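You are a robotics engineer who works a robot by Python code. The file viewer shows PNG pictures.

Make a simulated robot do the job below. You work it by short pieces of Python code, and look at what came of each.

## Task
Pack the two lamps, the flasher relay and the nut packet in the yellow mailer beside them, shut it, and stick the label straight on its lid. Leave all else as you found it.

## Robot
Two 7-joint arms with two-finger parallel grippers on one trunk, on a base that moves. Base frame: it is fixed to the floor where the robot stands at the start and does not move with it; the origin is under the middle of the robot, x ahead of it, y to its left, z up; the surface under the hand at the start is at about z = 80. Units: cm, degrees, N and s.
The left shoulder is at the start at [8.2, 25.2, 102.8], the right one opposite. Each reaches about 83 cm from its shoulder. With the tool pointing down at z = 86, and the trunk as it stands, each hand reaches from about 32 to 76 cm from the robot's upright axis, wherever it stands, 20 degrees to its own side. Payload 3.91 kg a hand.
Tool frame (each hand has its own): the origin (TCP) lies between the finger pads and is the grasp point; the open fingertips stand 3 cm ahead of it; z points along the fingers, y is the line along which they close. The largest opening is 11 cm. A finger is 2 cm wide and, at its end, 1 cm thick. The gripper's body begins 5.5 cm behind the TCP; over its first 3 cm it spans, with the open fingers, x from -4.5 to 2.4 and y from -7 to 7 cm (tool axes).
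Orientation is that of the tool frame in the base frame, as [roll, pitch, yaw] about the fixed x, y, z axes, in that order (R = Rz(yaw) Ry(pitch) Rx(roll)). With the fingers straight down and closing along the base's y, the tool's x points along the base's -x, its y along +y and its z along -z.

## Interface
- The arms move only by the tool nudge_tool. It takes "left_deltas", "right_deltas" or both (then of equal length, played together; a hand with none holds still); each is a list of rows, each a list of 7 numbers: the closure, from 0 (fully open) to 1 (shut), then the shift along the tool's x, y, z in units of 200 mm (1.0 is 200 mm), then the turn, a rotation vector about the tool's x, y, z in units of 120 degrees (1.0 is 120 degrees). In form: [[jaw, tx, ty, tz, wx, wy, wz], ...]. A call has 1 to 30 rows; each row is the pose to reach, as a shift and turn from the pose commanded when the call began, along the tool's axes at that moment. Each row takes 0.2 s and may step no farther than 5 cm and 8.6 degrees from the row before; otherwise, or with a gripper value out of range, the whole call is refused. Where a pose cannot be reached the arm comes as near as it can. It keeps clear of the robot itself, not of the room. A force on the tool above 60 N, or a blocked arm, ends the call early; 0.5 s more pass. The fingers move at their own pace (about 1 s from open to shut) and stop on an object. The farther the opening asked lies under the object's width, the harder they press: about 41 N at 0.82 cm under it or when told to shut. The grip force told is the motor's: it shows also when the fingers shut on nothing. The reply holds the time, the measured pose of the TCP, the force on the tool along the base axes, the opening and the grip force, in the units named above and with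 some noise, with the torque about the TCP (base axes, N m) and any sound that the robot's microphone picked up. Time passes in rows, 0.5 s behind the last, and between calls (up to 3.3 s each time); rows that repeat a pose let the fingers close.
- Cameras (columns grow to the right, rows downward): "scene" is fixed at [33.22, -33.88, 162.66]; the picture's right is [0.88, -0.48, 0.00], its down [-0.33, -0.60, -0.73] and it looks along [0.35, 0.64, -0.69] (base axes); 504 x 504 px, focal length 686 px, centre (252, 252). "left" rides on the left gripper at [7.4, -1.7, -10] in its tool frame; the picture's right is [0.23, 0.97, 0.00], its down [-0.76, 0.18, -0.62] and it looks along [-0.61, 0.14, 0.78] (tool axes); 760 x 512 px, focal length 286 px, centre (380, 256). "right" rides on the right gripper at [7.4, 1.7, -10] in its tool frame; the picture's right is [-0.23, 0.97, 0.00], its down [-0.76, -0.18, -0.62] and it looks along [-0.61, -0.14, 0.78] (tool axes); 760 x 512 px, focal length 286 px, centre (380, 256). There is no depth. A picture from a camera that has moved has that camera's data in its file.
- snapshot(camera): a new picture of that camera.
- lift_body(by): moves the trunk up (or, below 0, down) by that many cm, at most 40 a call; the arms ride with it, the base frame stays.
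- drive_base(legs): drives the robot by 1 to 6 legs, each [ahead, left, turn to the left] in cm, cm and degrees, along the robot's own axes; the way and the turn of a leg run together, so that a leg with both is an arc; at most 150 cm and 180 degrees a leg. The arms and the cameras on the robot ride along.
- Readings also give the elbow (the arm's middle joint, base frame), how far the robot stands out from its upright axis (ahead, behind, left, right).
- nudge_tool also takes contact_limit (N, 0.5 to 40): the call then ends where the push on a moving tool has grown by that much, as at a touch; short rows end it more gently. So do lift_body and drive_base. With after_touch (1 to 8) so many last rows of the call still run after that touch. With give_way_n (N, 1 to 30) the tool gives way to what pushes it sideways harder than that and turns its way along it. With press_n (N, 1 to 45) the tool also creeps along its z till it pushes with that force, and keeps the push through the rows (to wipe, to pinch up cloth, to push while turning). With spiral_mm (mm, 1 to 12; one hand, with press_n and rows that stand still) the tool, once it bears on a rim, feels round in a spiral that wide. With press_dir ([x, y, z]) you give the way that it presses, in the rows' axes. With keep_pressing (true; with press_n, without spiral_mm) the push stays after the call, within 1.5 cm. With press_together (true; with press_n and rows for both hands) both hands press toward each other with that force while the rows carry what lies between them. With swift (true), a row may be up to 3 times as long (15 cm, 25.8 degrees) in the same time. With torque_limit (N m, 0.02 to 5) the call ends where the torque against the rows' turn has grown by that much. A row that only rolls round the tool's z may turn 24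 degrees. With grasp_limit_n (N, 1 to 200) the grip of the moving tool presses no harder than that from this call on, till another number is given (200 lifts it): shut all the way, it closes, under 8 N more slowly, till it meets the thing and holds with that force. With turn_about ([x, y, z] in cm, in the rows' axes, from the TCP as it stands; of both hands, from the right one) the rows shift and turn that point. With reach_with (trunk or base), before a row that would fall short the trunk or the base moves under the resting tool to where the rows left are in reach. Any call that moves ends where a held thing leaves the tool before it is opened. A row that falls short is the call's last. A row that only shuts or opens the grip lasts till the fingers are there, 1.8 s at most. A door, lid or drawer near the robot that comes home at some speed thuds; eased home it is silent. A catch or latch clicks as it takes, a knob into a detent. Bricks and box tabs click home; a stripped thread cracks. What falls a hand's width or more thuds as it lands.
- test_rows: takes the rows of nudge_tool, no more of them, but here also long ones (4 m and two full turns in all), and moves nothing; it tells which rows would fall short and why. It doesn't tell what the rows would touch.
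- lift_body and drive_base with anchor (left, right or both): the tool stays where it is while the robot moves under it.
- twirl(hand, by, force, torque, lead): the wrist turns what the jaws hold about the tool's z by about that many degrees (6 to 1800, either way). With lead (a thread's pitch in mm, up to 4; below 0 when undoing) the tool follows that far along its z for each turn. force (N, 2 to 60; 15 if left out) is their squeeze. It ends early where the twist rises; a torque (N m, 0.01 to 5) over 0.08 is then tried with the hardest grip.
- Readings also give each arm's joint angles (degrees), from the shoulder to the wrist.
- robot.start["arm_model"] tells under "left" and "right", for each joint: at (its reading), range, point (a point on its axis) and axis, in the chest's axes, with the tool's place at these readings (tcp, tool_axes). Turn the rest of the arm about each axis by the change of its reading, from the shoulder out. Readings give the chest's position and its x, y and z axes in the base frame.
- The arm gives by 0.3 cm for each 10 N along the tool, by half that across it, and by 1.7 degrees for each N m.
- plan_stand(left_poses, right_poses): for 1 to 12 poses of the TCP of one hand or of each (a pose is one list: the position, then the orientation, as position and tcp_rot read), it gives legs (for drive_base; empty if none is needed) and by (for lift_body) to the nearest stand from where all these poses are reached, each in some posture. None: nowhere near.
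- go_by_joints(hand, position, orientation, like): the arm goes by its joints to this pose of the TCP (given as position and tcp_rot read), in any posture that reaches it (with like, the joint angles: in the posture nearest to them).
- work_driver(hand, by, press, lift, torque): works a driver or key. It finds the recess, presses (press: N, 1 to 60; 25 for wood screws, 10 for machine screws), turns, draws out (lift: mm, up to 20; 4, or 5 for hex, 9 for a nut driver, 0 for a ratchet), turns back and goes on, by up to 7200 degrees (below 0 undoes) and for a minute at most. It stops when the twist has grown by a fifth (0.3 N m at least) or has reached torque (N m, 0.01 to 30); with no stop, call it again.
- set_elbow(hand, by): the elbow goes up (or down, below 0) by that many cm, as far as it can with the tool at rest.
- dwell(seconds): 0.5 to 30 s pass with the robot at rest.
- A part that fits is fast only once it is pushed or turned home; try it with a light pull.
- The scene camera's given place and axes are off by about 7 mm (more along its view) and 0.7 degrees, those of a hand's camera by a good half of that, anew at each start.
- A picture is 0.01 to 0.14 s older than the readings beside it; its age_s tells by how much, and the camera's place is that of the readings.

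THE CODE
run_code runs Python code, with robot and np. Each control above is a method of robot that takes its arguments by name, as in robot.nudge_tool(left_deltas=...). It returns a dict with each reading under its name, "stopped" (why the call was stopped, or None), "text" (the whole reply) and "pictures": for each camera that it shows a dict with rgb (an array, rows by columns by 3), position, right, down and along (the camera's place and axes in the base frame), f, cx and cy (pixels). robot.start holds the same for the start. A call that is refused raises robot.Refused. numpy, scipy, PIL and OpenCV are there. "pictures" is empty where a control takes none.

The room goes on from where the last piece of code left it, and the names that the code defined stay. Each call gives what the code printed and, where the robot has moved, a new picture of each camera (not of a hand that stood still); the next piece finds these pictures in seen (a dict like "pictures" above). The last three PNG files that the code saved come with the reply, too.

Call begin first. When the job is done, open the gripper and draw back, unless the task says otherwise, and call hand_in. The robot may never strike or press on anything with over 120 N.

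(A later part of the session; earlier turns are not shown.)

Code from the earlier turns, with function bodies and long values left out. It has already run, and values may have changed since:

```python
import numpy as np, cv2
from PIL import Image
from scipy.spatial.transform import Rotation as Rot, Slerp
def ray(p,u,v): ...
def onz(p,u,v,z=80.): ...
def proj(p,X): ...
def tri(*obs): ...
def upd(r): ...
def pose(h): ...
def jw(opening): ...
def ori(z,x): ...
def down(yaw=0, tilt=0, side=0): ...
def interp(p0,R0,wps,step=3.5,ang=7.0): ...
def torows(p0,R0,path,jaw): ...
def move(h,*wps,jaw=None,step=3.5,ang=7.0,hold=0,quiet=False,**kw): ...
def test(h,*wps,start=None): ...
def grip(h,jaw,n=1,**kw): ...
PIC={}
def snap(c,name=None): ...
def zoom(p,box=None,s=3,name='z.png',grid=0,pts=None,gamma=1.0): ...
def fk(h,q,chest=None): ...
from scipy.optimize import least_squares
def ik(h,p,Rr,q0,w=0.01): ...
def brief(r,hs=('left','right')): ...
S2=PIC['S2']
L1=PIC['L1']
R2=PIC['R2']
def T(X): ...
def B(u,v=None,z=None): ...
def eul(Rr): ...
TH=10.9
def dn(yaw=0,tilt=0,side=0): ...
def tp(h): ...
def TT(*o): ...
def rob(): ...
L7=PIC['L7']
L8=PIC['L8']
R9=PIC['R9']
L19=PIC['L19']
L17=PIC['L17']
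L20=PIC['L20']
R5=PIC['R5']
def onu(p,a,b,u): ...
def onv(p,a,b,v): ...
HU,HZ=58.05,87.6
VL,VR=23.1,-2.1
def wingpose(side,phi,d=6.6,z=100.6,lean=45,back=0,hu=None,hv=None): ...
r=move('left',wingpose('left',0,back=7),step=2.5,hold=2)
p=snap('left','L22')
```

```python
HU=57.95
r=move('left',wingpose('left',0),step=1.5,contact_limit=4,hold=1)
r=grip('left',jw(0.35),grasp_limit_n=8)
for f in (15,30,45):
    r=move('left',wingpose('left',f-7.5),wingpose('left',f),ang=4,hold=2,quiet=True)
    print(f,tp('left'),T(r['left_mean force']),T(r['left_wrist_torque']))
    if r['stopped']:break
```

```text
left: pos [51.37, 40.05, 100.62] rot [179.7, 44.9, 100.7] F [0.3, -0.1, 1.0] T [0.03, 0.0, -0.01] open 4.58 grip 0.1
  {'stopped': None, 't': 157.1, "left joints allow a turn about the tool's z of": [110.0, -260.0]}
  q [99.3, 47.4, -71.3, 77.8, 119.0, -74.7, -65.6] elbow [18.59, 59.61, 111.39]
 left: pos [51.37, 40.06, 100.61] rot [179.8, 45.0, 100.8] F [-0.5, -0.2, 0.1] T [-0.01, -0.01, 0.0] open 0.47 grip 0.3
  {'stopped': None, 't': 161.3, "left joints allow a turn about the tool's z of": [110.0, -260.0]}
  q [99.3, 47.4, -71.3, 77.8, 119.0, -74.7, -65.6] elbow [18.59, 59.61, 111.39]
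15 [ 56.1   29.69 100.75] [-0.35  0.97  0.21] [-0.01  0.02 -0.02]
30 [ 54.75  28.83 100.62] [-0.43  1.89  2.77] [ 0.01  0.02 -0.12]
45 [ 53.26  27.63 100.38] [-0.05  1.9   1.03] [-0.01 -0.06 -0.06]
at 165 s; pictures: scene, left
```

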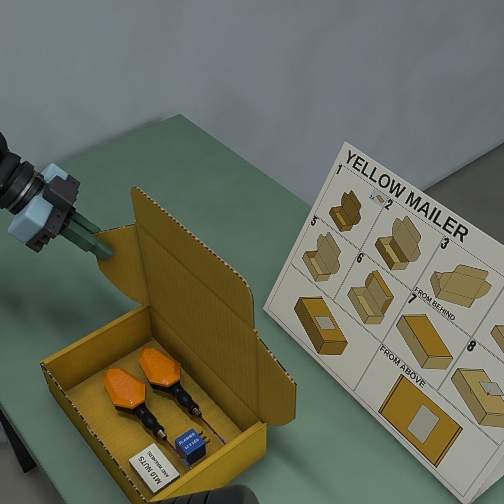

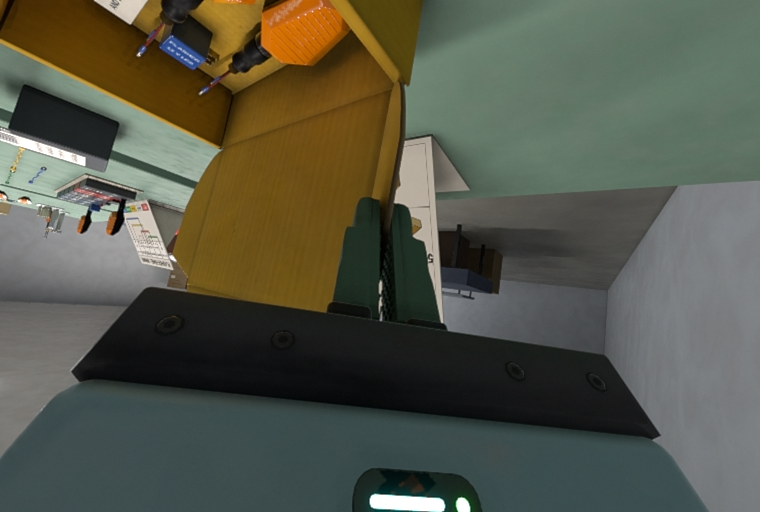

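```python
VL=22.9
for f in (60,75,90,105,120,130):
    r=move('left',wingpose('left',f-7.5,z=100.7),wingpose('left',f,z=100.7),ang=4,hold=2,quiet=True)
    print(f,tp('left'),T(r['left_mean force']),T(r['left_wrist_torque']),r['left_joint angles'])
    if r['stopped'] or np.linalg.norm(r['left_mean force'])>7:break
```

```text
60 [ 52.31  26.26 100.84] [-0.33  1.7  -0.24] [ 0.01 -0.01 -0.04] [101.3, 59.1, -80.2, 124.4, 55.9, -56.7, 42.2]
 left: pos [46.1, 34.11, 100.57] rot [-179.6, 45.1, 174.0] F [-0.7, 1.2, -0.3] T [0.01, 0.0, -0.01] open 0.35 grip 1.6
  {'stopped': 'stopped in row 5 (left hand): the held thing left the tool; the commanded pose is now the measured one', 't': 168.1, "left joints allow a turn about the tool's z of": [270.0, -190.0], 'stopped in row 5 (left hand)': 'the held thing left the tool; the commanded pose is now the measured one'}
  q [100.7, 53.6, -80.8, 127.9, 44.6, -69.5, 62.2] elbow [15.88, 61.14, 112.57]
Traceback (most recent call last):
  File "code47", line 5, in <module>
    print(f,tp('left'),T(r['left_mean force']),T(r['left_wrist_torque']),r['left_joint angles'])
                         ~^^^^^^^^^^^^^^^^^^^
KeyError: 'left_mean force'
at 168 s; pictures: scene, left
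```

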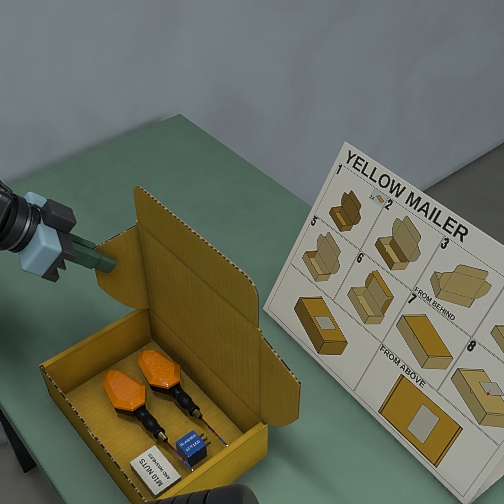

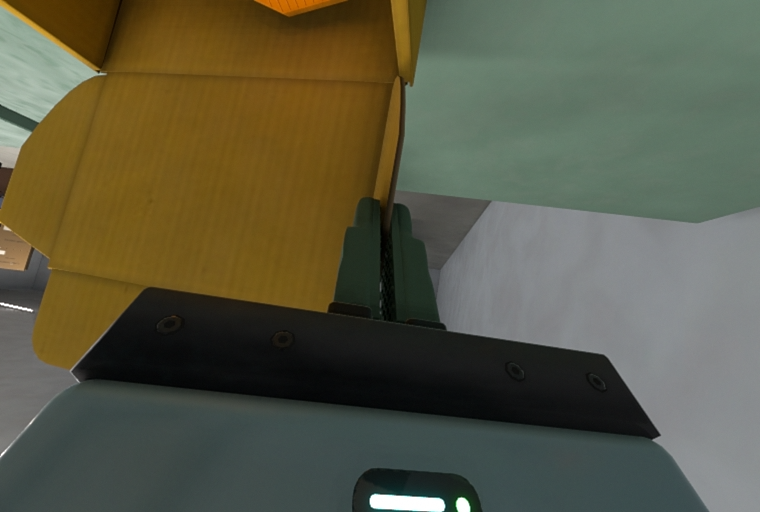

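```python
p=PIC['L23']=seen['left']
print('L crease bottom',T(onz(p,393,82,87.6)),'wall outer',T(onz(p,412,85,87.6)),'R crease bottom',T(onz(p,107,74,87.6)),onu(p,50,268,58))
zoom(p,(0,0,460,380),3,'z.png',grid=20,gamma=0.7,pts=[B(HU,VL,HZ),B(HU,VR,HZ),B(HU,VR,104.5)])
```

```text
L crease bottom [57.7  22.65 87.6 ] wall outer [57.89 24.01 87.6 ] R crease bottom [58.54 -2.9  87.6 ] [ 58.    -1.69 104.77]
at 168 s; pictures: z.png
```

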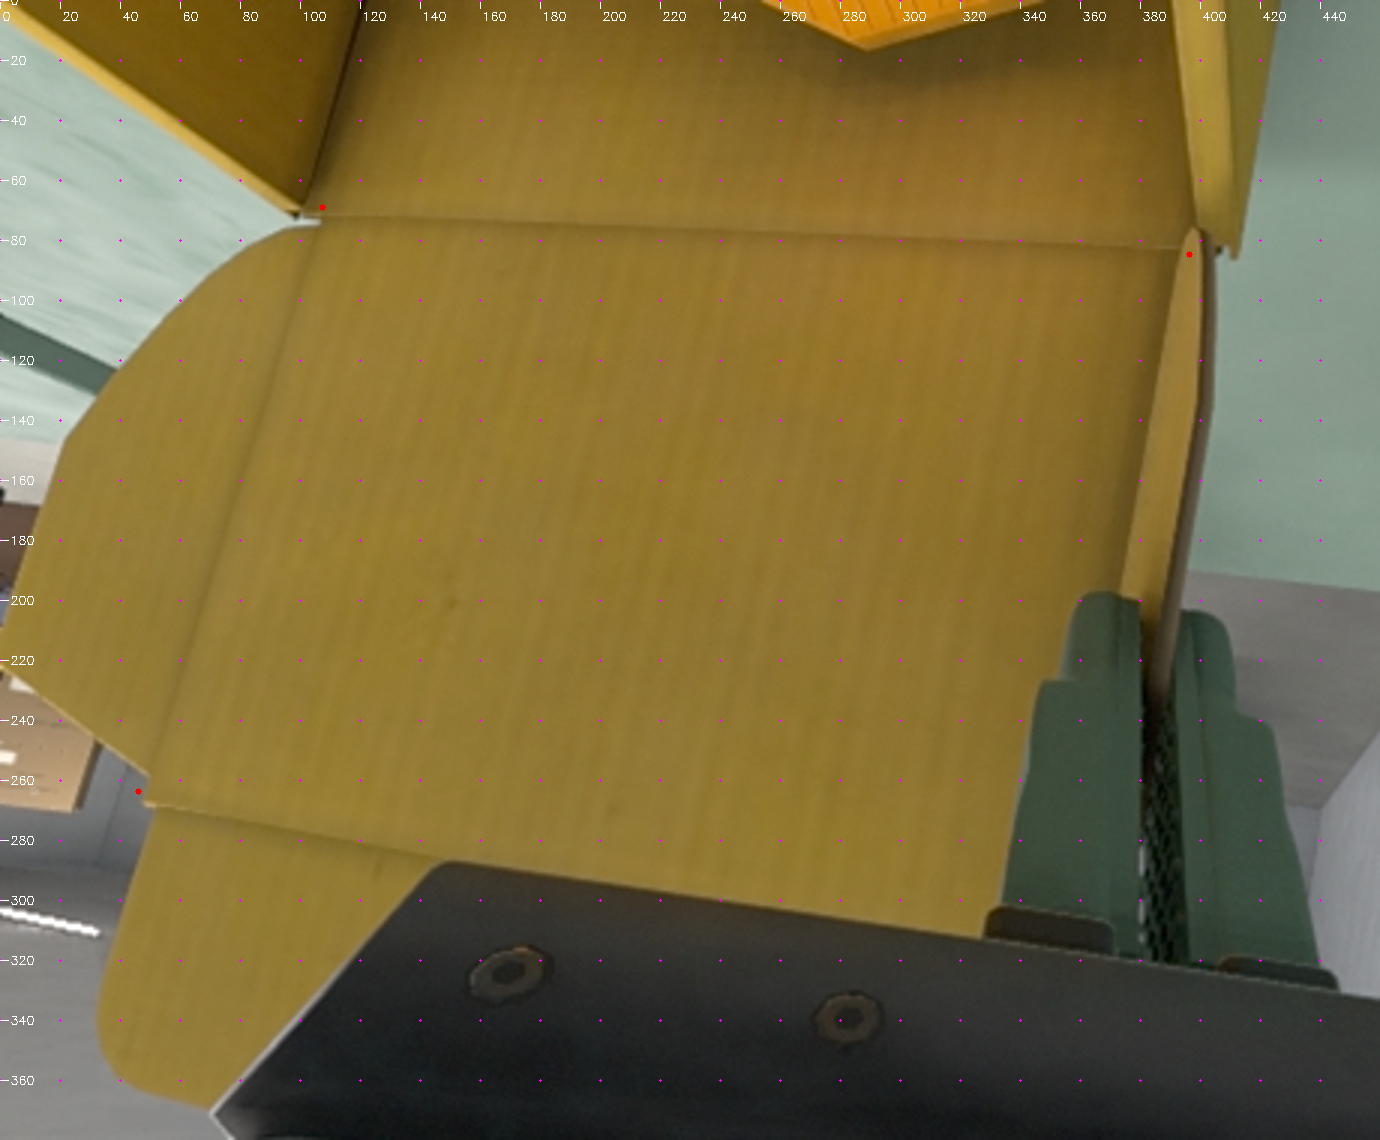

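```python
def MF(r,h): return T(r.get(h+'_mean force',r[h+'_contact_force']))
r=grip('left',1.0,n=2,grasp_limit_n=10)
VL=22.9;HU=57.85
for f in (75,90,105,120,130):
    r=move('left',wingpose('left',f-7.5 if f>75 else 74,z=100.6),wingpose('left',f,z=100.6),ang=4,hold=2,quiet=True)
    print(f,tp('left'),MF(r,'left'),T(r['left_wrist_torque']),r['left_opening'],r['left_joint angles'])
    if r['stopped'] or np.linalg.norm(MF(r,'left'))>8:break
```

```text
left: pos [46.1, 34.11, 100.57] rot [-179.7, 45.0, 173.8] F [0.0, 0.1, 0.7] T [0.01, -0.03, -0.01] open 0.26 grip 9.0
  {'stopped': None, 't': 168.9, "left joints allow a turn about the tool's z of": [270.0, -190.0]}
  q [100.7, 53.7, -80.8, 127.9, 44.7, -69.4, 62.0] elbow [15.71, 61.39, 112.07]
75 [ 51.51  24.61 100.67] [-0.06  0.34  0.21] [ 0.01  0.09 -0.09] 0.26 [100.8, 52.7, -80.6, 128.3, 44.2, -72.1, 64.3]
90 [ 51.17  22.98 100.58] [0.01 1.32 0.19] [-0.01 -0.01 -0.03] 0.26 [100.0, 43.1, -80.7, 127.9, 37.1, -89.8, 81.2]
105 [ 51.49  21.09 100.61] [-0.15  0.35  0.31] [ 0.05  0.02 -0.07] 0.26 [100.5, 33.2, -81.2, 122.5, 36.1, -104.1, 94.0]
120 [ 52.15  19.61 100.64] [-0.78  1.44  1.15] [ 0.04  0.01 -0.04] 0.26 [104.4, 24.6, -85.0, 113.8, 40.4, -112.9, 107.4]
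130 [ 52.72  18.63 100.6 ] [-0.02  1.41  2.24] [ 0.06 -0.05 -0.1 ] 0.26 [108.5, 19.2, -89.3, 106.4, 46.4, -115.6, 117.7]
at 175 s; pictures: scene, left
```

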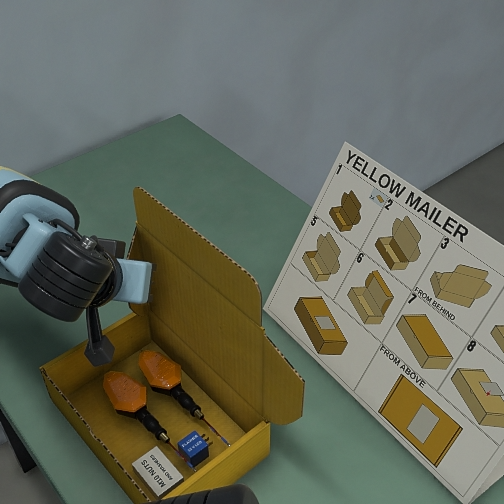

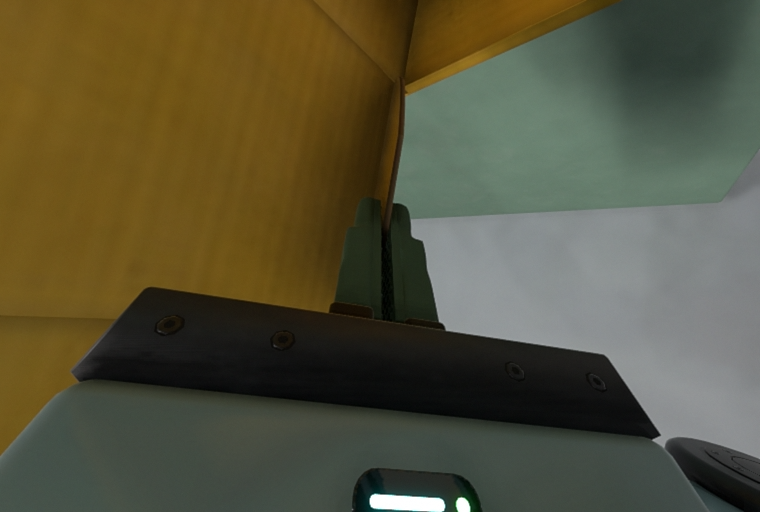

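```python
PIC['L24']=seen['left'];PIC['S24']=seen['scene']
r=upd(robot.dwell(seconds=2))
for f in (120,108):
    r=move('left',wingpose('left',f,z=100.6),ang=4,hold=3,quiet=True)
    print(f,tp('left'),MF(r,'left'),T(r['left_wrist_torque']),r['left_opening'],r['left_joint angles'])
r=grip('left',jw(5.5),n=3)
```

```text
120 [ 52.07  19.63 100.47] [-0.18 -0.45  0.75] [ 0.05  0.01 -0.07] 0.26 [114.5, 24.7, -95.4, 114.1, 48.6, -106.3, 115.0]
108 [ 51.66  20.9  100.51] [-0.25 -0.27  0.33] [ 0.06 -0.   -0.08] 0.26 [115.0, 31.9, -96.3, 121.2, 44.9, -97.9, 105.9]
 left: pos [46.78, 30.28, 100.52] rot [-179.7, 45.1, -151.0] F [-0.9, 0.4, -0.8] T [0.01, -0.02, 0.04] open 5.49 grip 0.0
  {'stopped': None, 't': 181.0, "left joints allow a turn about the tool's z of": [310.0, -90.0]}
  q [115.0, 32.0, -96.3, 121.4, 44.6, -97.9, 106.0] elbow [25.91, 53.19, 116.95]
at 181 s; pictures: scene, left
```

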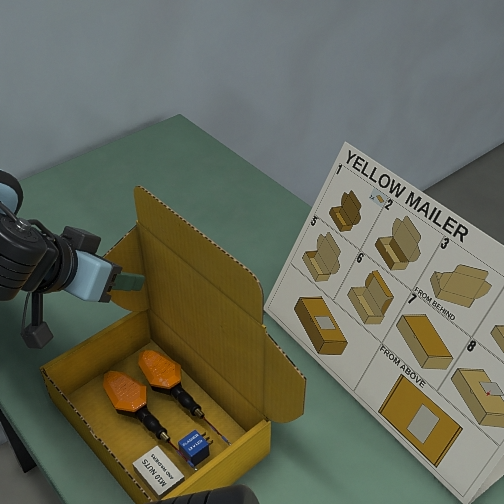

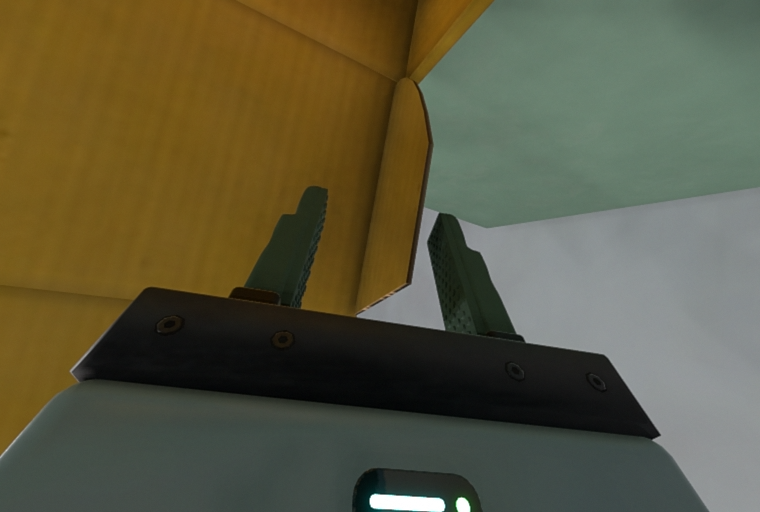

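```python
p=PIC['L25']=seen['left']
a=T(onz(p,431,146,95.0));b=T(onz(p,410,284,101.7));h=T(onz(p,400,82,87.6));h2=T(onz(p,238,1,87.6))
print(a,b,h,h2)
print('box yaw',np.degrees(np.arctan2(h2[0]-h[0],h[1]-h2[1])),'wall',T(onz(p,407,77,87.6)),T(onz(p,478,0,87.6)))
print('phi',np.degrees(np.arctan2(h[0]-a[0],a[1]-h[1])),np.linalg.norm((a-h)[:2]))
zoom(p,(300,0,520,330),4,'z.png',grid=20,gamma=0.7)
zoom(seen['scene'],(20,170,320,504),4,'s.png',grid=20,gamma=0.7)
```

```text
[51.9  22.85 95.  ] [ 56.48  25.83 101.7 ] [57.75 23.2  87.6 ] [58.32 12.59 87.6 ]
box yaw 3.063592524242469 wall [57.04 23.33 87.6 ] [50.55 23.38 87.6 ]
phi 93.40838444018802 5.862213775041464
at 181 s; pictures: z.png, s.png
```

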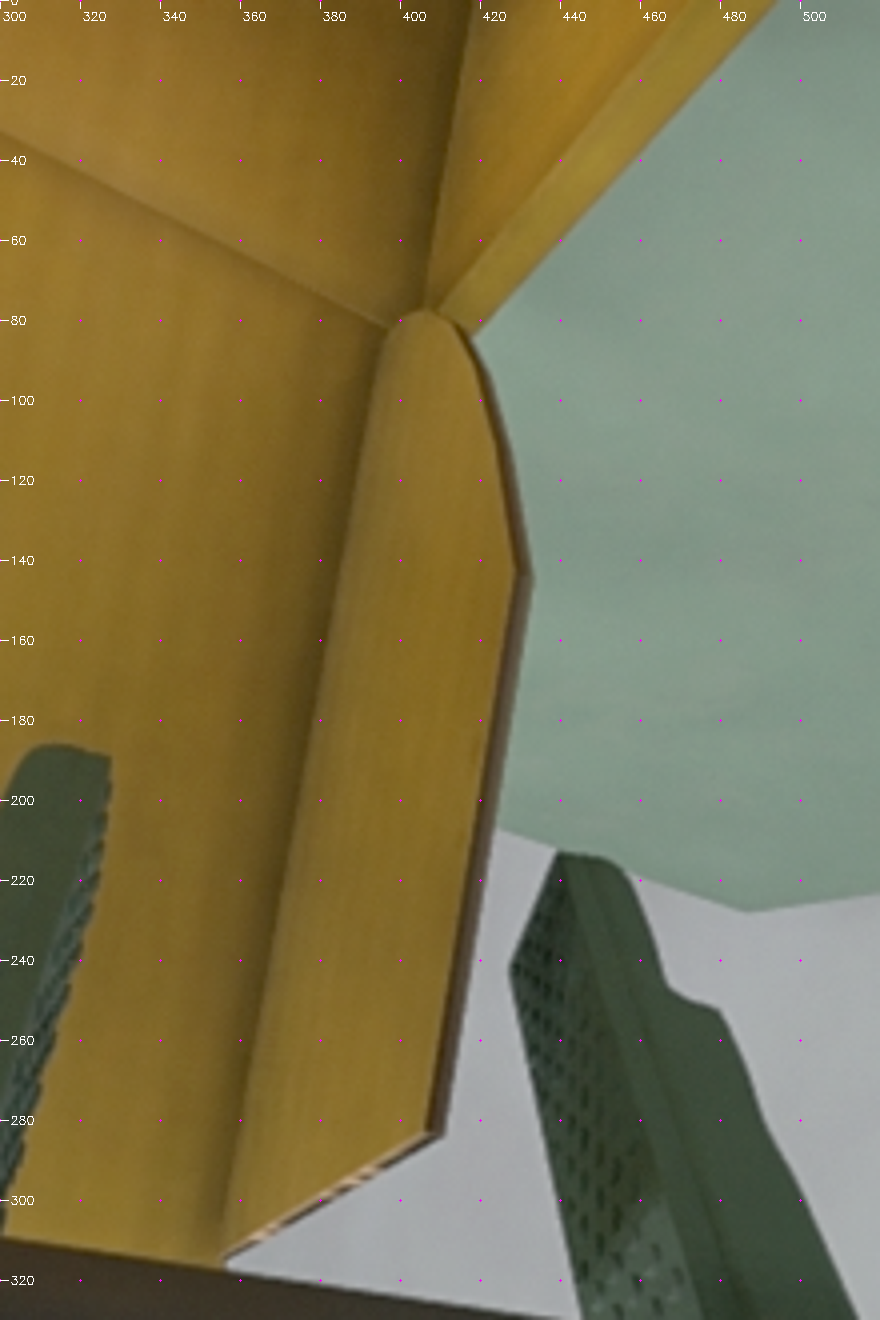

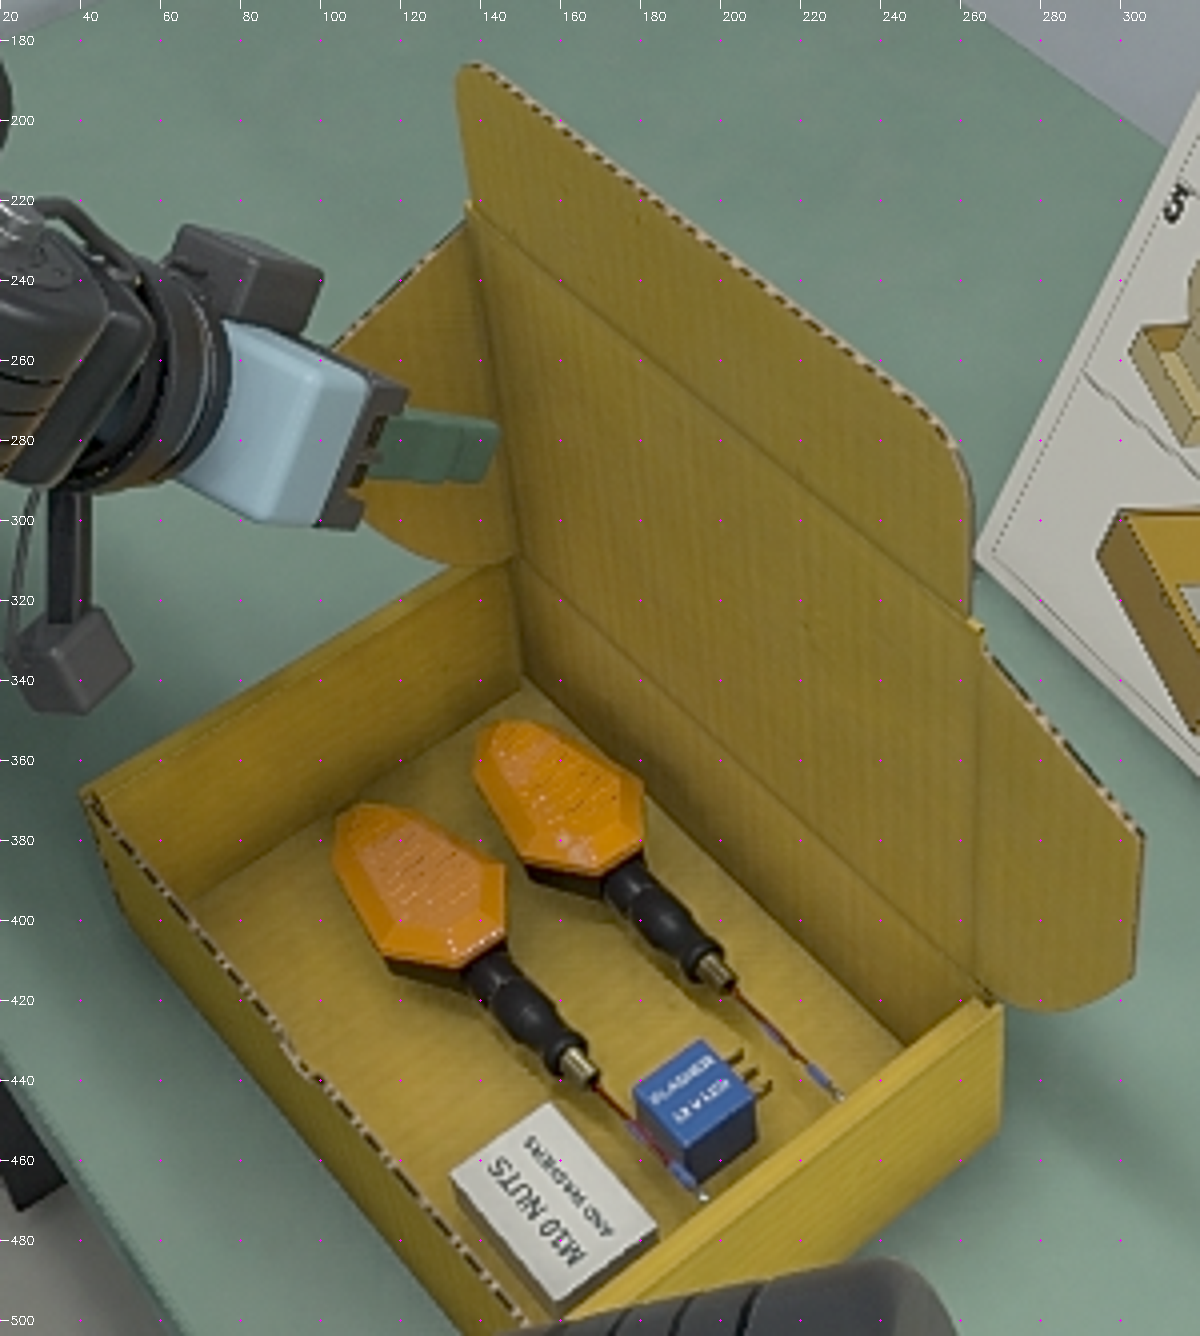

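```python
r=move('left',wingpose('left',108,back=6),step=2,quiet=True)
r=move('left',(B(45,23.5,103),dn(2,40)),step=2,hold=2)
p=snap('left','L26')
zoom(p,(0,0,500,330),2.8,'z.png',grid=20,gamma=0.7)
```

```text
left: pos [39.66, 31.52, 102.91] rot [-179.6, 40.2, -166.7] F [0.0, -0.4, 0.0] T [0.04, -0.02, -0.01] open 5.49 grip 0.0
  {'stopped': None, 't': 183.4, "left joints allow a turn about the tool's z of": [300.0, -100.0]}
  q [121.5, 45.1, -96.3, 138.2, 53.1, -89.2, 96.6] elbow [19.95, 58.78, 119.89]
at 183 s; pictures: scene, left, z.png
```

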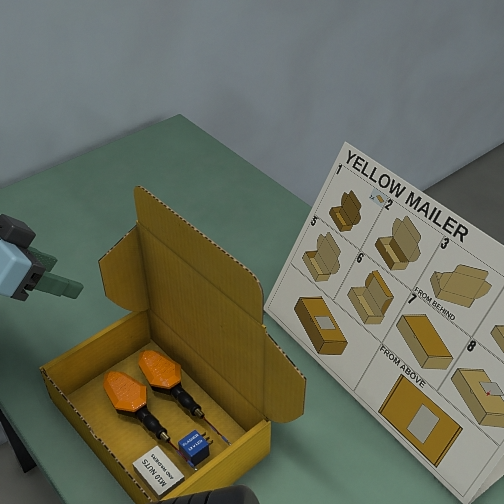

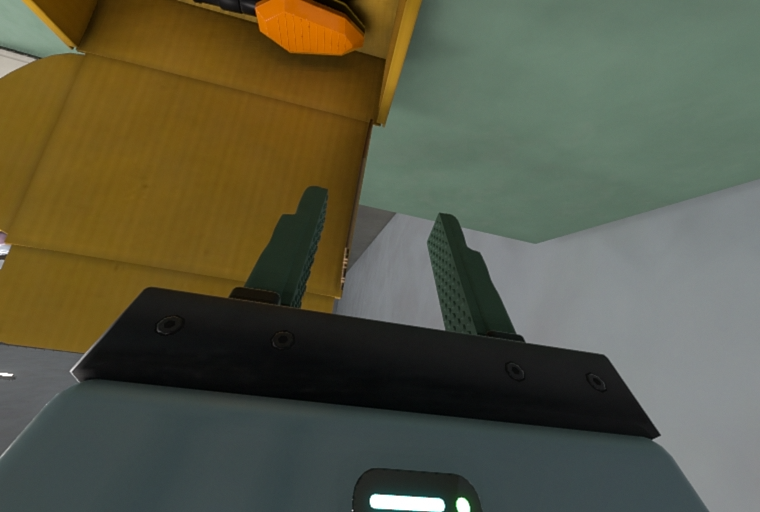

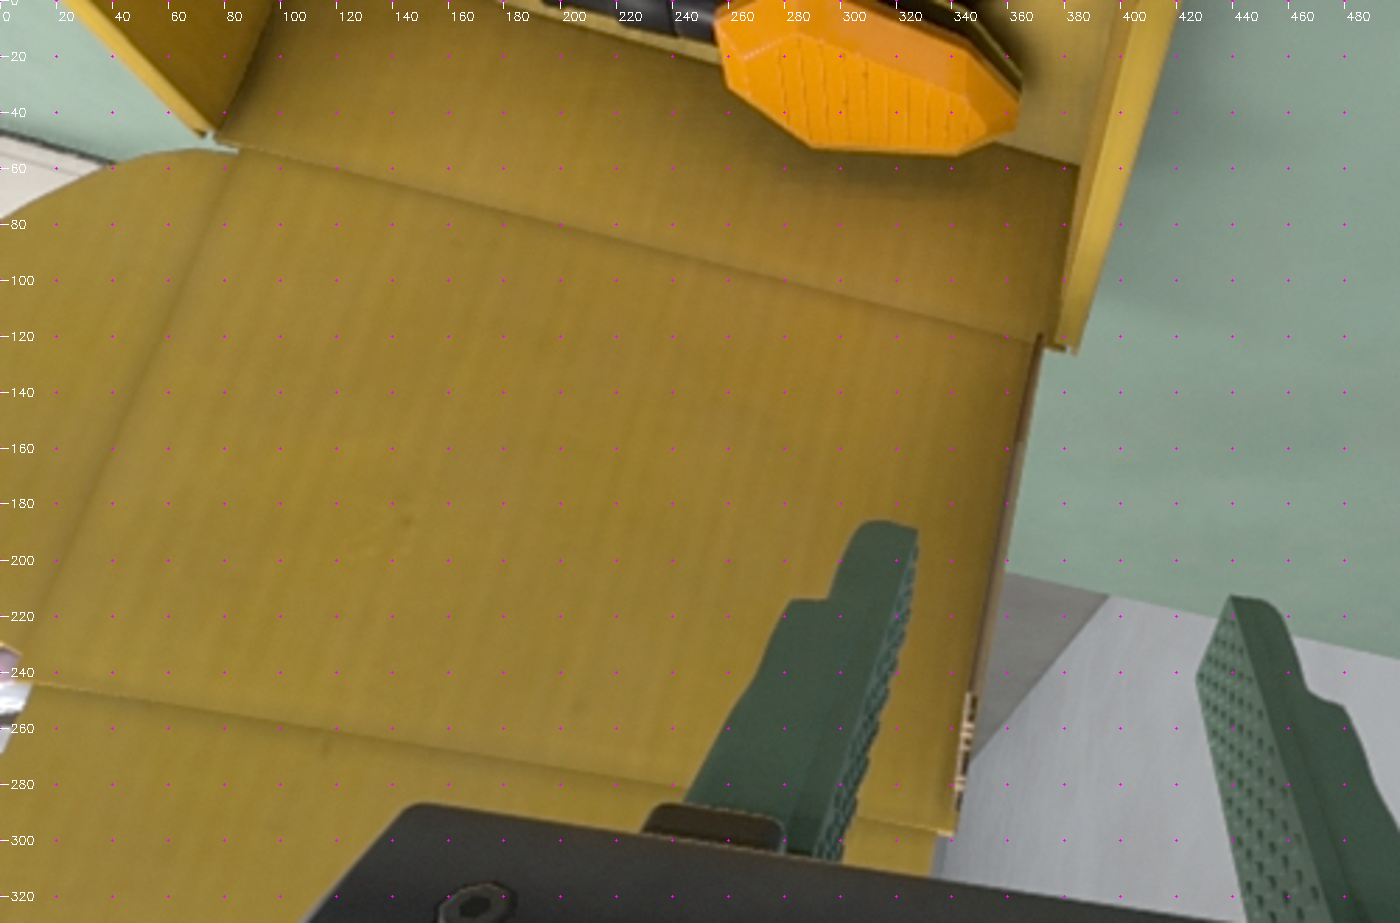

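```python
BOX=dict(u=57.95,v=10.55,yaw=0.,al=90.,tk=0.,wl=92.,wr=0.)
LL,WH,TD=16.9,12.6,6.8   # lid length, half width at the creases, tuck depth
def bx(x,y,z,b=None):
    b=b or BOX;c,s=np.cos(np.radians(b['yaw'])),np.sin(np.radians(b['yaw']))
    return B(b['u']+c*x-s*y,b['v']+s*x+c*y,z)
def lidp(s,y,n=0,b=None):
    # s along lid, n toward the inside
    b=b or BOX;a=np.radians(b['al'])
    return bx(-s*np.cos(a)-n*np.sin(a)*1+0*n,y,HZ+s*np.sin(a)-n*np.cos(a),b) if False else bx(-s*np.cos(a)-n*np.sin(a),y,HZ+s*np.sin(a)-n*np.cos(a),b)
def lidp(s,y,n=0,b=None):
    b=b or BOX;a=np.radians(b['al'])
    e=np.array([-np.cos(a),np.sin(a)]);m=np.array([-np.sin(a),-np.cos(a)])
    q=s*e+n*m
    return bx(q[0],y,HZ+q[1],b)
def wingp(sg,s,d,b=None):
    b=b or BOX;f=np.radians(b['wl'] if sg>0 else b['wr'])
    return lidp(s,sg*(WH+d*np.cos(f)),d*np.sin(f),b)
def tuckp(y,d,b=None):
    b=b or BOX;f=np.radians(b['tk'])
    return lidp(LL+d*np.cos(f),y,d*np.sin(f),b)
WS=[(0.2,0),(0.7,1.8),(1.9,3.5),(4.4,5.3),(7.4,6.7),(14.1,6.7),(16.2,0)]
def wire(b=None):
    b=b or BOX
    Ls=[[bx(x,y,HZ,b) for x,y in[(0,13.85),(-17.5,13.85),(-17.5,-13.85),(0,-13.85)]],
        [bx(x,y,HZ,b) for x,y in[(0,13),(-17.25,13),(-17.25,-13),(0,-13)]],
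        [lidp(s,y,0,b) for s,y in[(0,WH),(LL,WH),(LL,-WH),(0,-WH),(0,WH)]],
        [tuckp(y,d,b) for y,d in[(12.2,0),(12.2,4.6),(11.5,6.1),(10,TD),(-10,TD),(-11.5,6.1),(-12.2,4.6),(-12.2,0)]]]
    for sg in(1,-1): Ls.append([wingp(sg,s,d,b) for s,d in WS])
    return Ls
def over(p,box=None,s=2,name='o.png',b=None,gamma=0.7,grid=20,extra=[]):
    zoom(p,box,s,name,grid=grid,gamma=gamma)
    a=np.array(Image.open(name));box=box or (0,0)
    for Ln in wire(b)+extra:
        Ln=np.array(Ln)
        for i in range(len(Ln)-1):
            seg=np.linspace(Ln[i],Ln[i+1],30);seg=seg[(seg-p['position'])@p['along']>1]
            for uv in proj(p,seg) if len(seg) else []:
                cv2.circle(a,(int((uv[0]-box[0])*s),int((uv[1]-box[1])*s)),1,(0,255,255),-1)
    Image.fromarray(a).save(name)
def fit(obs,keys):
    def mk(x): b=dict(BOX);b.update(zip(keys,x));return b
    def f(x):
        b=mk(x);return np.concatenate([proj(p,fn(b))-np.array(uv) for p,fn,uv in obs])
    s=least_squares(f,[BOX[k] for k in keys]);print({k:round(v,2) for k,v in zip(keys,s.x)},'res',s.fun.round(1));return mk(s.x)
L26=PIC['L26']
BOX=fit([(L26,lambda b:lidp(0,WH,0,b),(370,122)),(L26,lambda b:lidp(0,-WH,0,b),(85,53)),(L26,lambda b:lidp(LL,WH,0,b),(340,298)),(L26,lambda b:lidp(LL,-WH,0,b),(6,243)),(L26,lambda b:wingp(1,14.1,6.7,b),(347,248))],['u','v','yaw','al','wl'])
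over(L26,(0,0,500,380),2.8)
over(seen['scene'],(20,170,320,504),3,'s.png')
```

```text
{'u': np.float64(58.36), 'v': np.float64(10.23), 'yaw': np.float64(2.81), 'al': np.float64(91.08), 'wl': np.float64(91.44)} res [ 0.6  0.5  0.  -0.2 -0.4 -3.6  0.7 -2.7  0.  -0.1]
at 183 s; pictures: o.png, s.png
```

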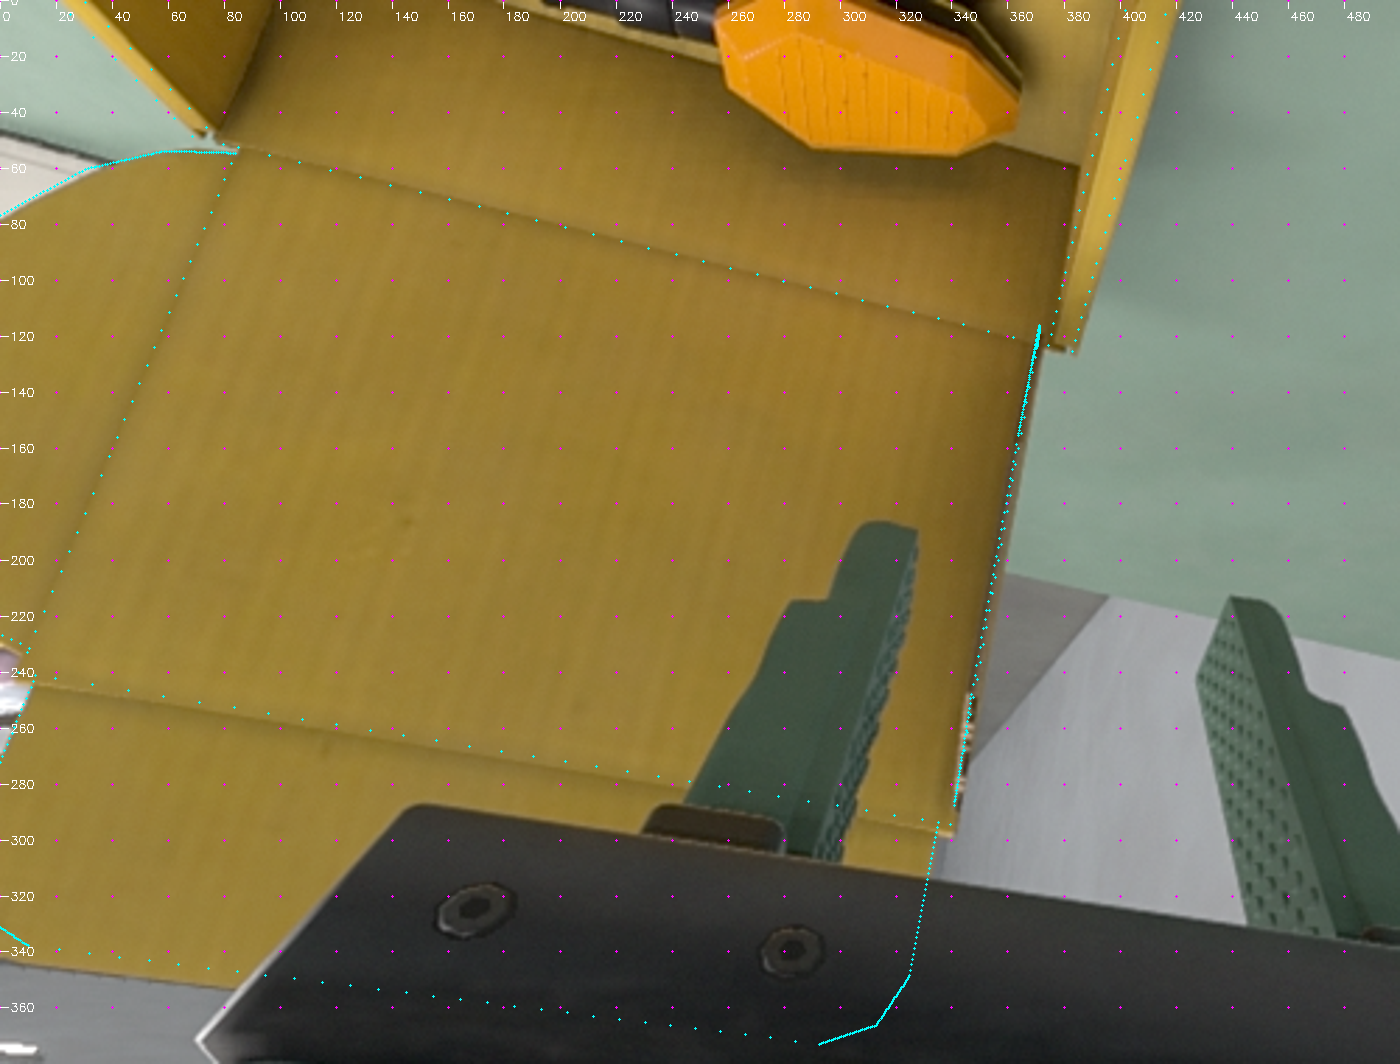

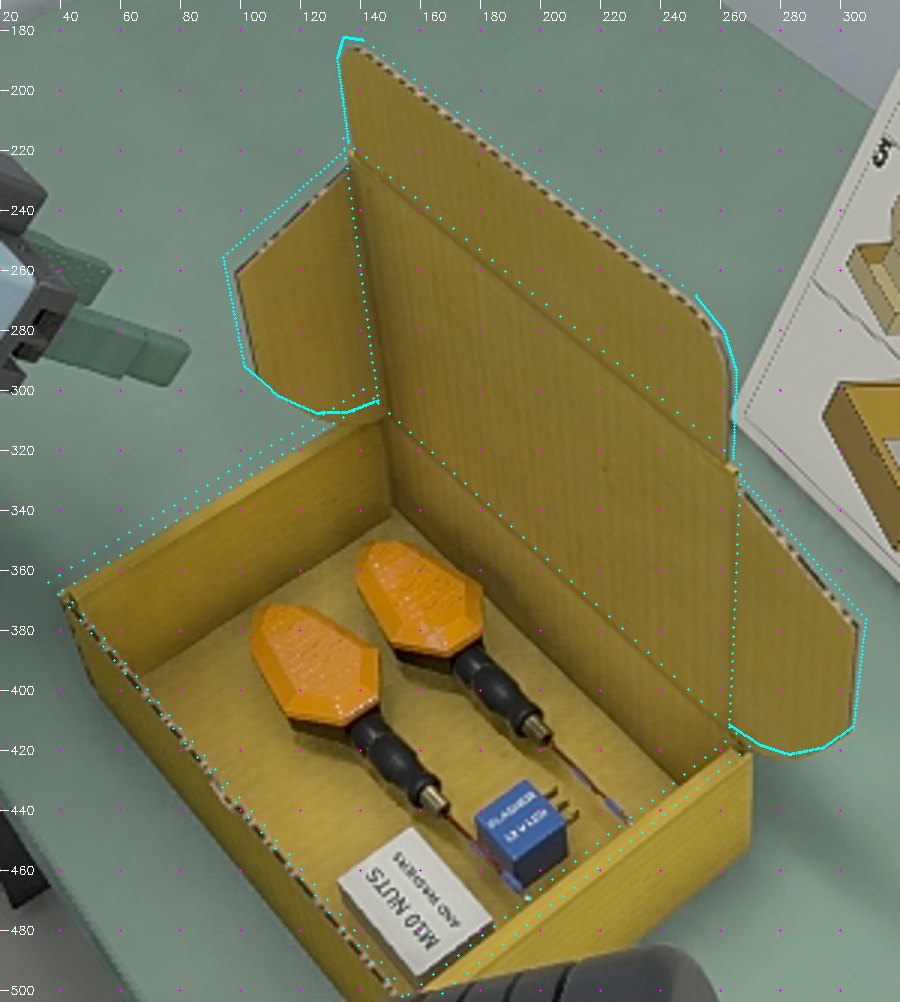

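```python
LL=17.1
cor=[((58.1,-3.27,87.55),(264,423.5)),((57.95,24.4,87.6),(145,302.5)),((40.45,24.4,87.6),(38.5,361.5)),((57.95,-2.1,104.7),(256,329.5)),((57.95,23.1,104.7),(135.5,219.5)),
((81.72,46.19,82.2),(193,198)),((80.72,50.02,82.2),(177,190.5)),((86.43,51.55,82.2),(196.5,175.5)),((87.42,47.7,82.2),(212.5,182)),((90.26,48.21,83.1),(222,171)),((92.71,51.47,83.1),(222,159.5)),
((43.1,34.1,82.9),(29,329.5)),((53.55,32.7,82.9),(93.5,303.5)),((57.95,29.85,101.7),(113,213)),((57.95,-8.8,101.7),(295.5,384)),((58.1,-3.27,80.1),(264,455)),((57.8,23.55,80.45),(151.5,337))]
def adj(p,x):
    q=dict(p);Rr=Rot.from_rotvec(np.radians(x[3:]))
    q['position']=np.array(p['position'])+x[:3]
    for k in('right','down','along'): q[k]=Rr.apply(p[k])
    return q
s=least_squares(lambda x:np.r_[np.concatenate([proj(adj(S2,x),B(X))-uv for X,uv in cor]),x[:3]/1.0,x[3:]/0.8],np.zeros(6))
SX=s.x;print(SX,s.fun.round(1))
def SC(p=None): return adj(p or snap('scene'),SX)
over(SC(seen['scene']),(20,170,320,504),3,'s.png')
```

```text
[ 0.46 -1.24 -0.01  0.81  0.05  0.66] [-0.5  0.5 -0.2 -1.2 -1.1 -1.4  0.4  0.9 -0.1 -1.5 -0.7 -0.4 -0.6 -0.3 -0.5 -0.3 -0.8  0.4 -0.4  0.9 -0.5  0.3  2.5  2.2  2.8  1.5 -0.6 -2.4  0.2  1.1 -0.7
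  0.3  0.6 -0.8  0.5 -1.2 -0.   1.   0.1  0.8]
at 183 s; pictures: s.png
```

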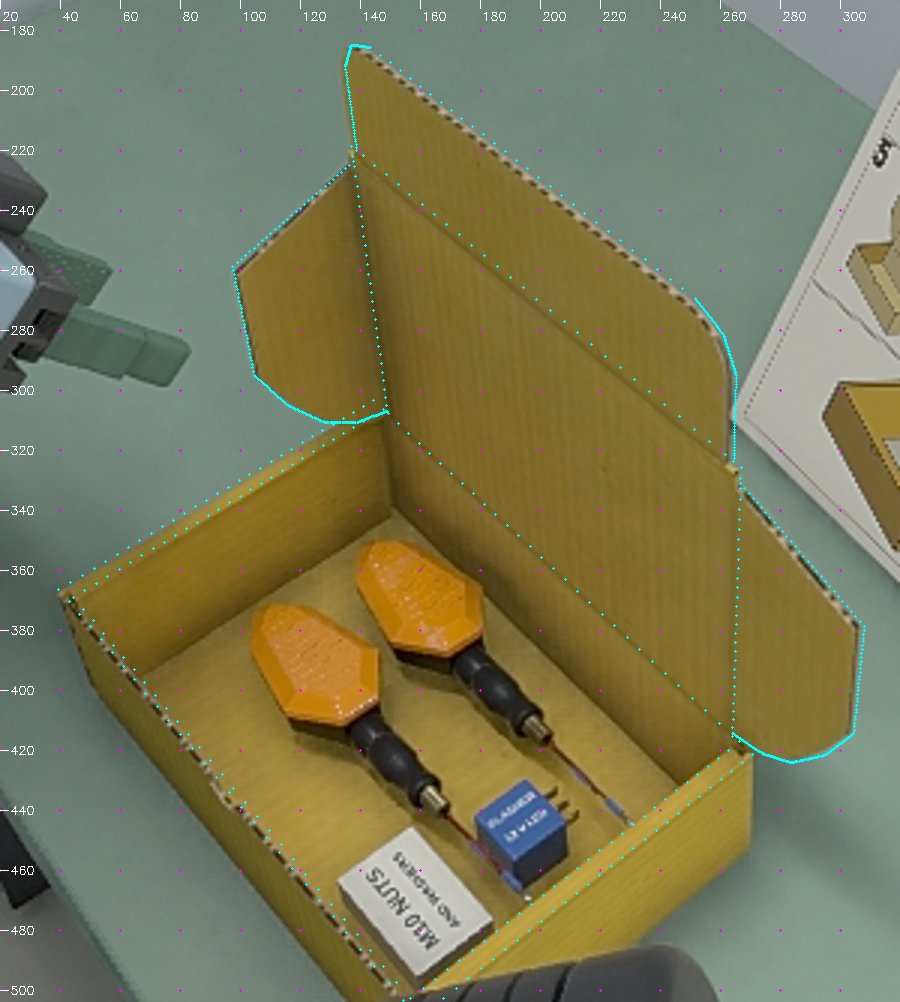

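```python
def tuckpose(al,phi,d=7.0,y=0.,back=0,lean=0):
    b=dict(BOX,al=al,tk=phi)
    Rr=Rot.from_euler('z',TH+BOX['yaw'],degrees=True)*Rot.from_euler('y',-(90-(al-phi)),degrees=True)*down(-90,lean)
    return tuckp(y,d,b)-Rr.apply([0,0,back]),Rr
for al,ph in[(91,0),(91,45),(91,90),(110,120),(125,138)]:
    p,Rr=tuckpose(al,ph);print(al,ph,T(p),T(Rr.apply([0,0,1])),T(Rr.apply([1,0,0])),'wrist',T(p-Rr.apply([0,0,19])))
def holdpose(back=0,y=-9.3,z=88.2,lean=50):
    Rr=dn(90+BOX['yaw'],lean);return bx(-17.38,y,z)-Rr.apply([0,0,back]),Rr
p,Rr=holdpose()
for q0 in([100,50,-70,110,85,-90,55],[60,60,-40,110,85,-90,-55],[77,67,-30,134,-99,107,-125]):
    q,e=ik('right',p,Rr,np.array(q0,float));print(q,e,T(fk('right',q)[2][3]))
    q,e=ik('right',B(40,-28,106),dn(45,20),np.array(q0,float));print('  ',q,e,T(fk('right',q)[2][3]))
```

```text
91 0 [ 58.78  10.25 111.7 ] [-0.02 -0.   -1.  ] [-0.05  1.    0.  ] wrist [ 59.11  10.26 130.69]
91 45 [ 53.8   10.   109.73] [ 0.69  0.03 -0.72] [-0.05  1.   -0.  ] wrist [ 40.62   9.36 123.4 ]
91 90 [ 51.67   9.9  104.82] [ 1.    0.05 -0.02] [-0.05  1.   -0.  ] wrist [ 32.69   8.97 105.15]
110 120 [ 57.31  10.18 102.45] [0.98 0.05 0.17] [-0.05  1.   -0.  ] wrist [38.63  9.26 99.15]
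125 138 [ 61.34  10.37 100.03] [0.97 0.05 0.22] [-0.05  1.   -0.  ] wrist [42.85  9.47 95.76]
[ 70.75  45.82 -66.48 113.95  90.59 -51.63 -41.43] 0.04702337199454214 [ 25.17 -40.19 100.38]
   [102.49  84.8  -63.92 127.84  98.78 -82.38  -0.96] 0.025882539592827127 [ 11.84 -51.21 116.84]
[ 52.62  35.9  -42.1  113.88  80.95 -69.64 -43.15] 0.007931343229061288 [ 21.47 -36.14  93.1 ]
   [ 68.81  80.5  -27.08 127.81  96.16 -88.63  -0.26] 0.019506635584430165 [ 12.73 -50.9  113.72]
[ 131.23   31.06 -145.    114.03 -154.99  -13.25 -129.63] 0.08396337278842352 [ 34.68 -33.9  123.16]
   [  61.83   66.89  -12.27  130.91  -89.89  104.51 -170.  ] 2.9906117465464335 [ 16.72 -48.64 107.73]
at 183 s; pictures: none, as the robot has not moved
```

```python
r=move('left',(B(44,32,106),dn(-40,20)),jaw=jw(4.0))
try:
    r=upd(robot.go_by_joints(hand='right',position=list(map(float,B(41,-28,107))),orientation=eul(dn(45,20)),like=[102,85,-64,128,99,-82,-1]));brief(r)
except robot.Refused as e: print('refused',e)
```

```text
left: pos [37.17, 39.64, 106.06] rot [-179.9, 20.2, 150.8] F [-0.1, -0.1, 0.6] T [0.01, 0.0, -0.04] open 3.98 grip 0.1
  {'stopped': None, 't': 185.2, "left joints allow a turn about the tool's z of": [190.0, -150.0]}
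  q [126.7, 65.7, -91.8, 126.1, 93.6, -76.2, 20.9] elbow [9.23, 64.28, 120.51]
 left: pos [37.13, 39.83, 106.13] rot [-179.7, 19.8, 151.0] F [-0.8, -0.4, 0.6] T [0.0, 0.02, 0.02] open 3.98 grip 0.1
 right: pos [45.39, -19.87, 107.01] rot [179.9, 20.1, -124.1] F [0.4, 0.2, -0.4] T [0.0, -0.02, -0.03] open 10.98 grip 0.0
  {'stopped': None, 't': 191.6}
  q [127.6, 65.6, -93.1, 126.0, 93.7, -75.8, 21.1] elbow [9.28, 64.22, 120.87]
  q [94.2, 82.3, -54.1, 125.4, 98.5, -85.1, -1.3] elbow [22.46, -47.36, 116.27]
at 192 s; pictures: scene, right, left
```

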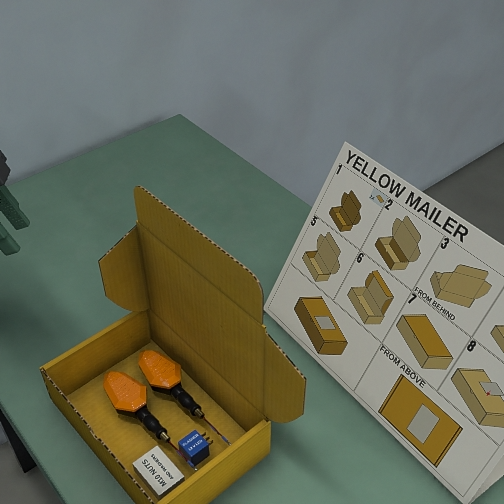

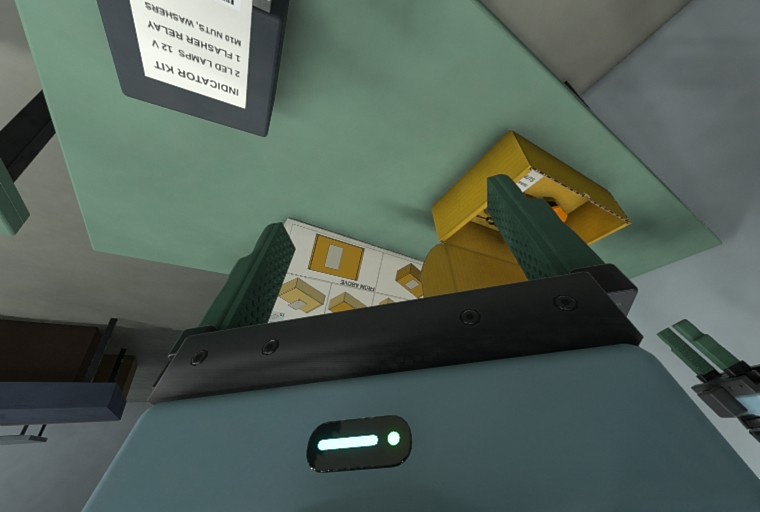

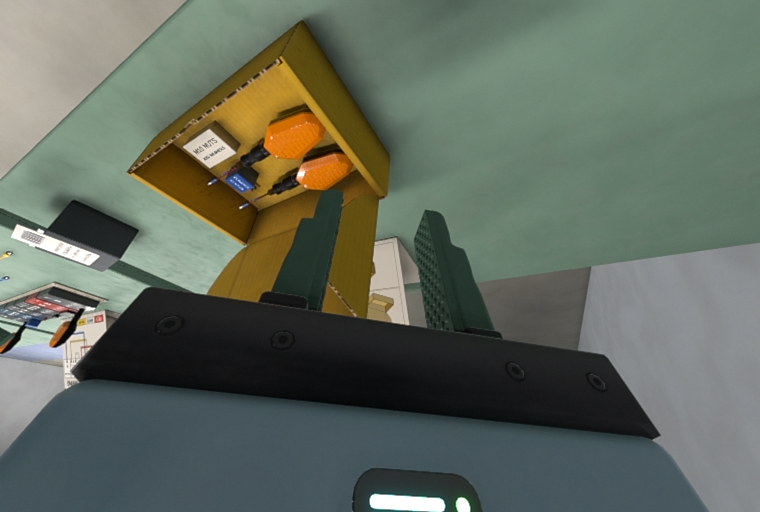

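```python
PIC['R12']=seen['right'];PIC['L27']=seen['left']
r=move('right',(B(41,-16,102),dn(75,35)),holdpose(back=7,z=87.7),jaw=jw(2.6),step=2.5,hold=2)
p=snap('right','R13');over(p,(200,50,600,330),3.5)
print(tp('right'))
```

```text
right: pos [42.09, 2.78, 92.31] rot [-179.8, 49.9, -76.3] F [0.6, -0.4, -0.6] T [0.02, 0.01, 0.01] open 2.6 grip 0.0
  {'stopped': None, 't': 194.5, "right joints allow a turn about the tool's z of": [260.0, -120.0]}
  q [77.8, 55.7, -68.8, 116.6, 102.8, -51.7, -47.4] elbow [31.64, -38.64, 105.09]
[41.86 -5.23 92.31]
at 195 s; pictures: scene, right, o.png
```

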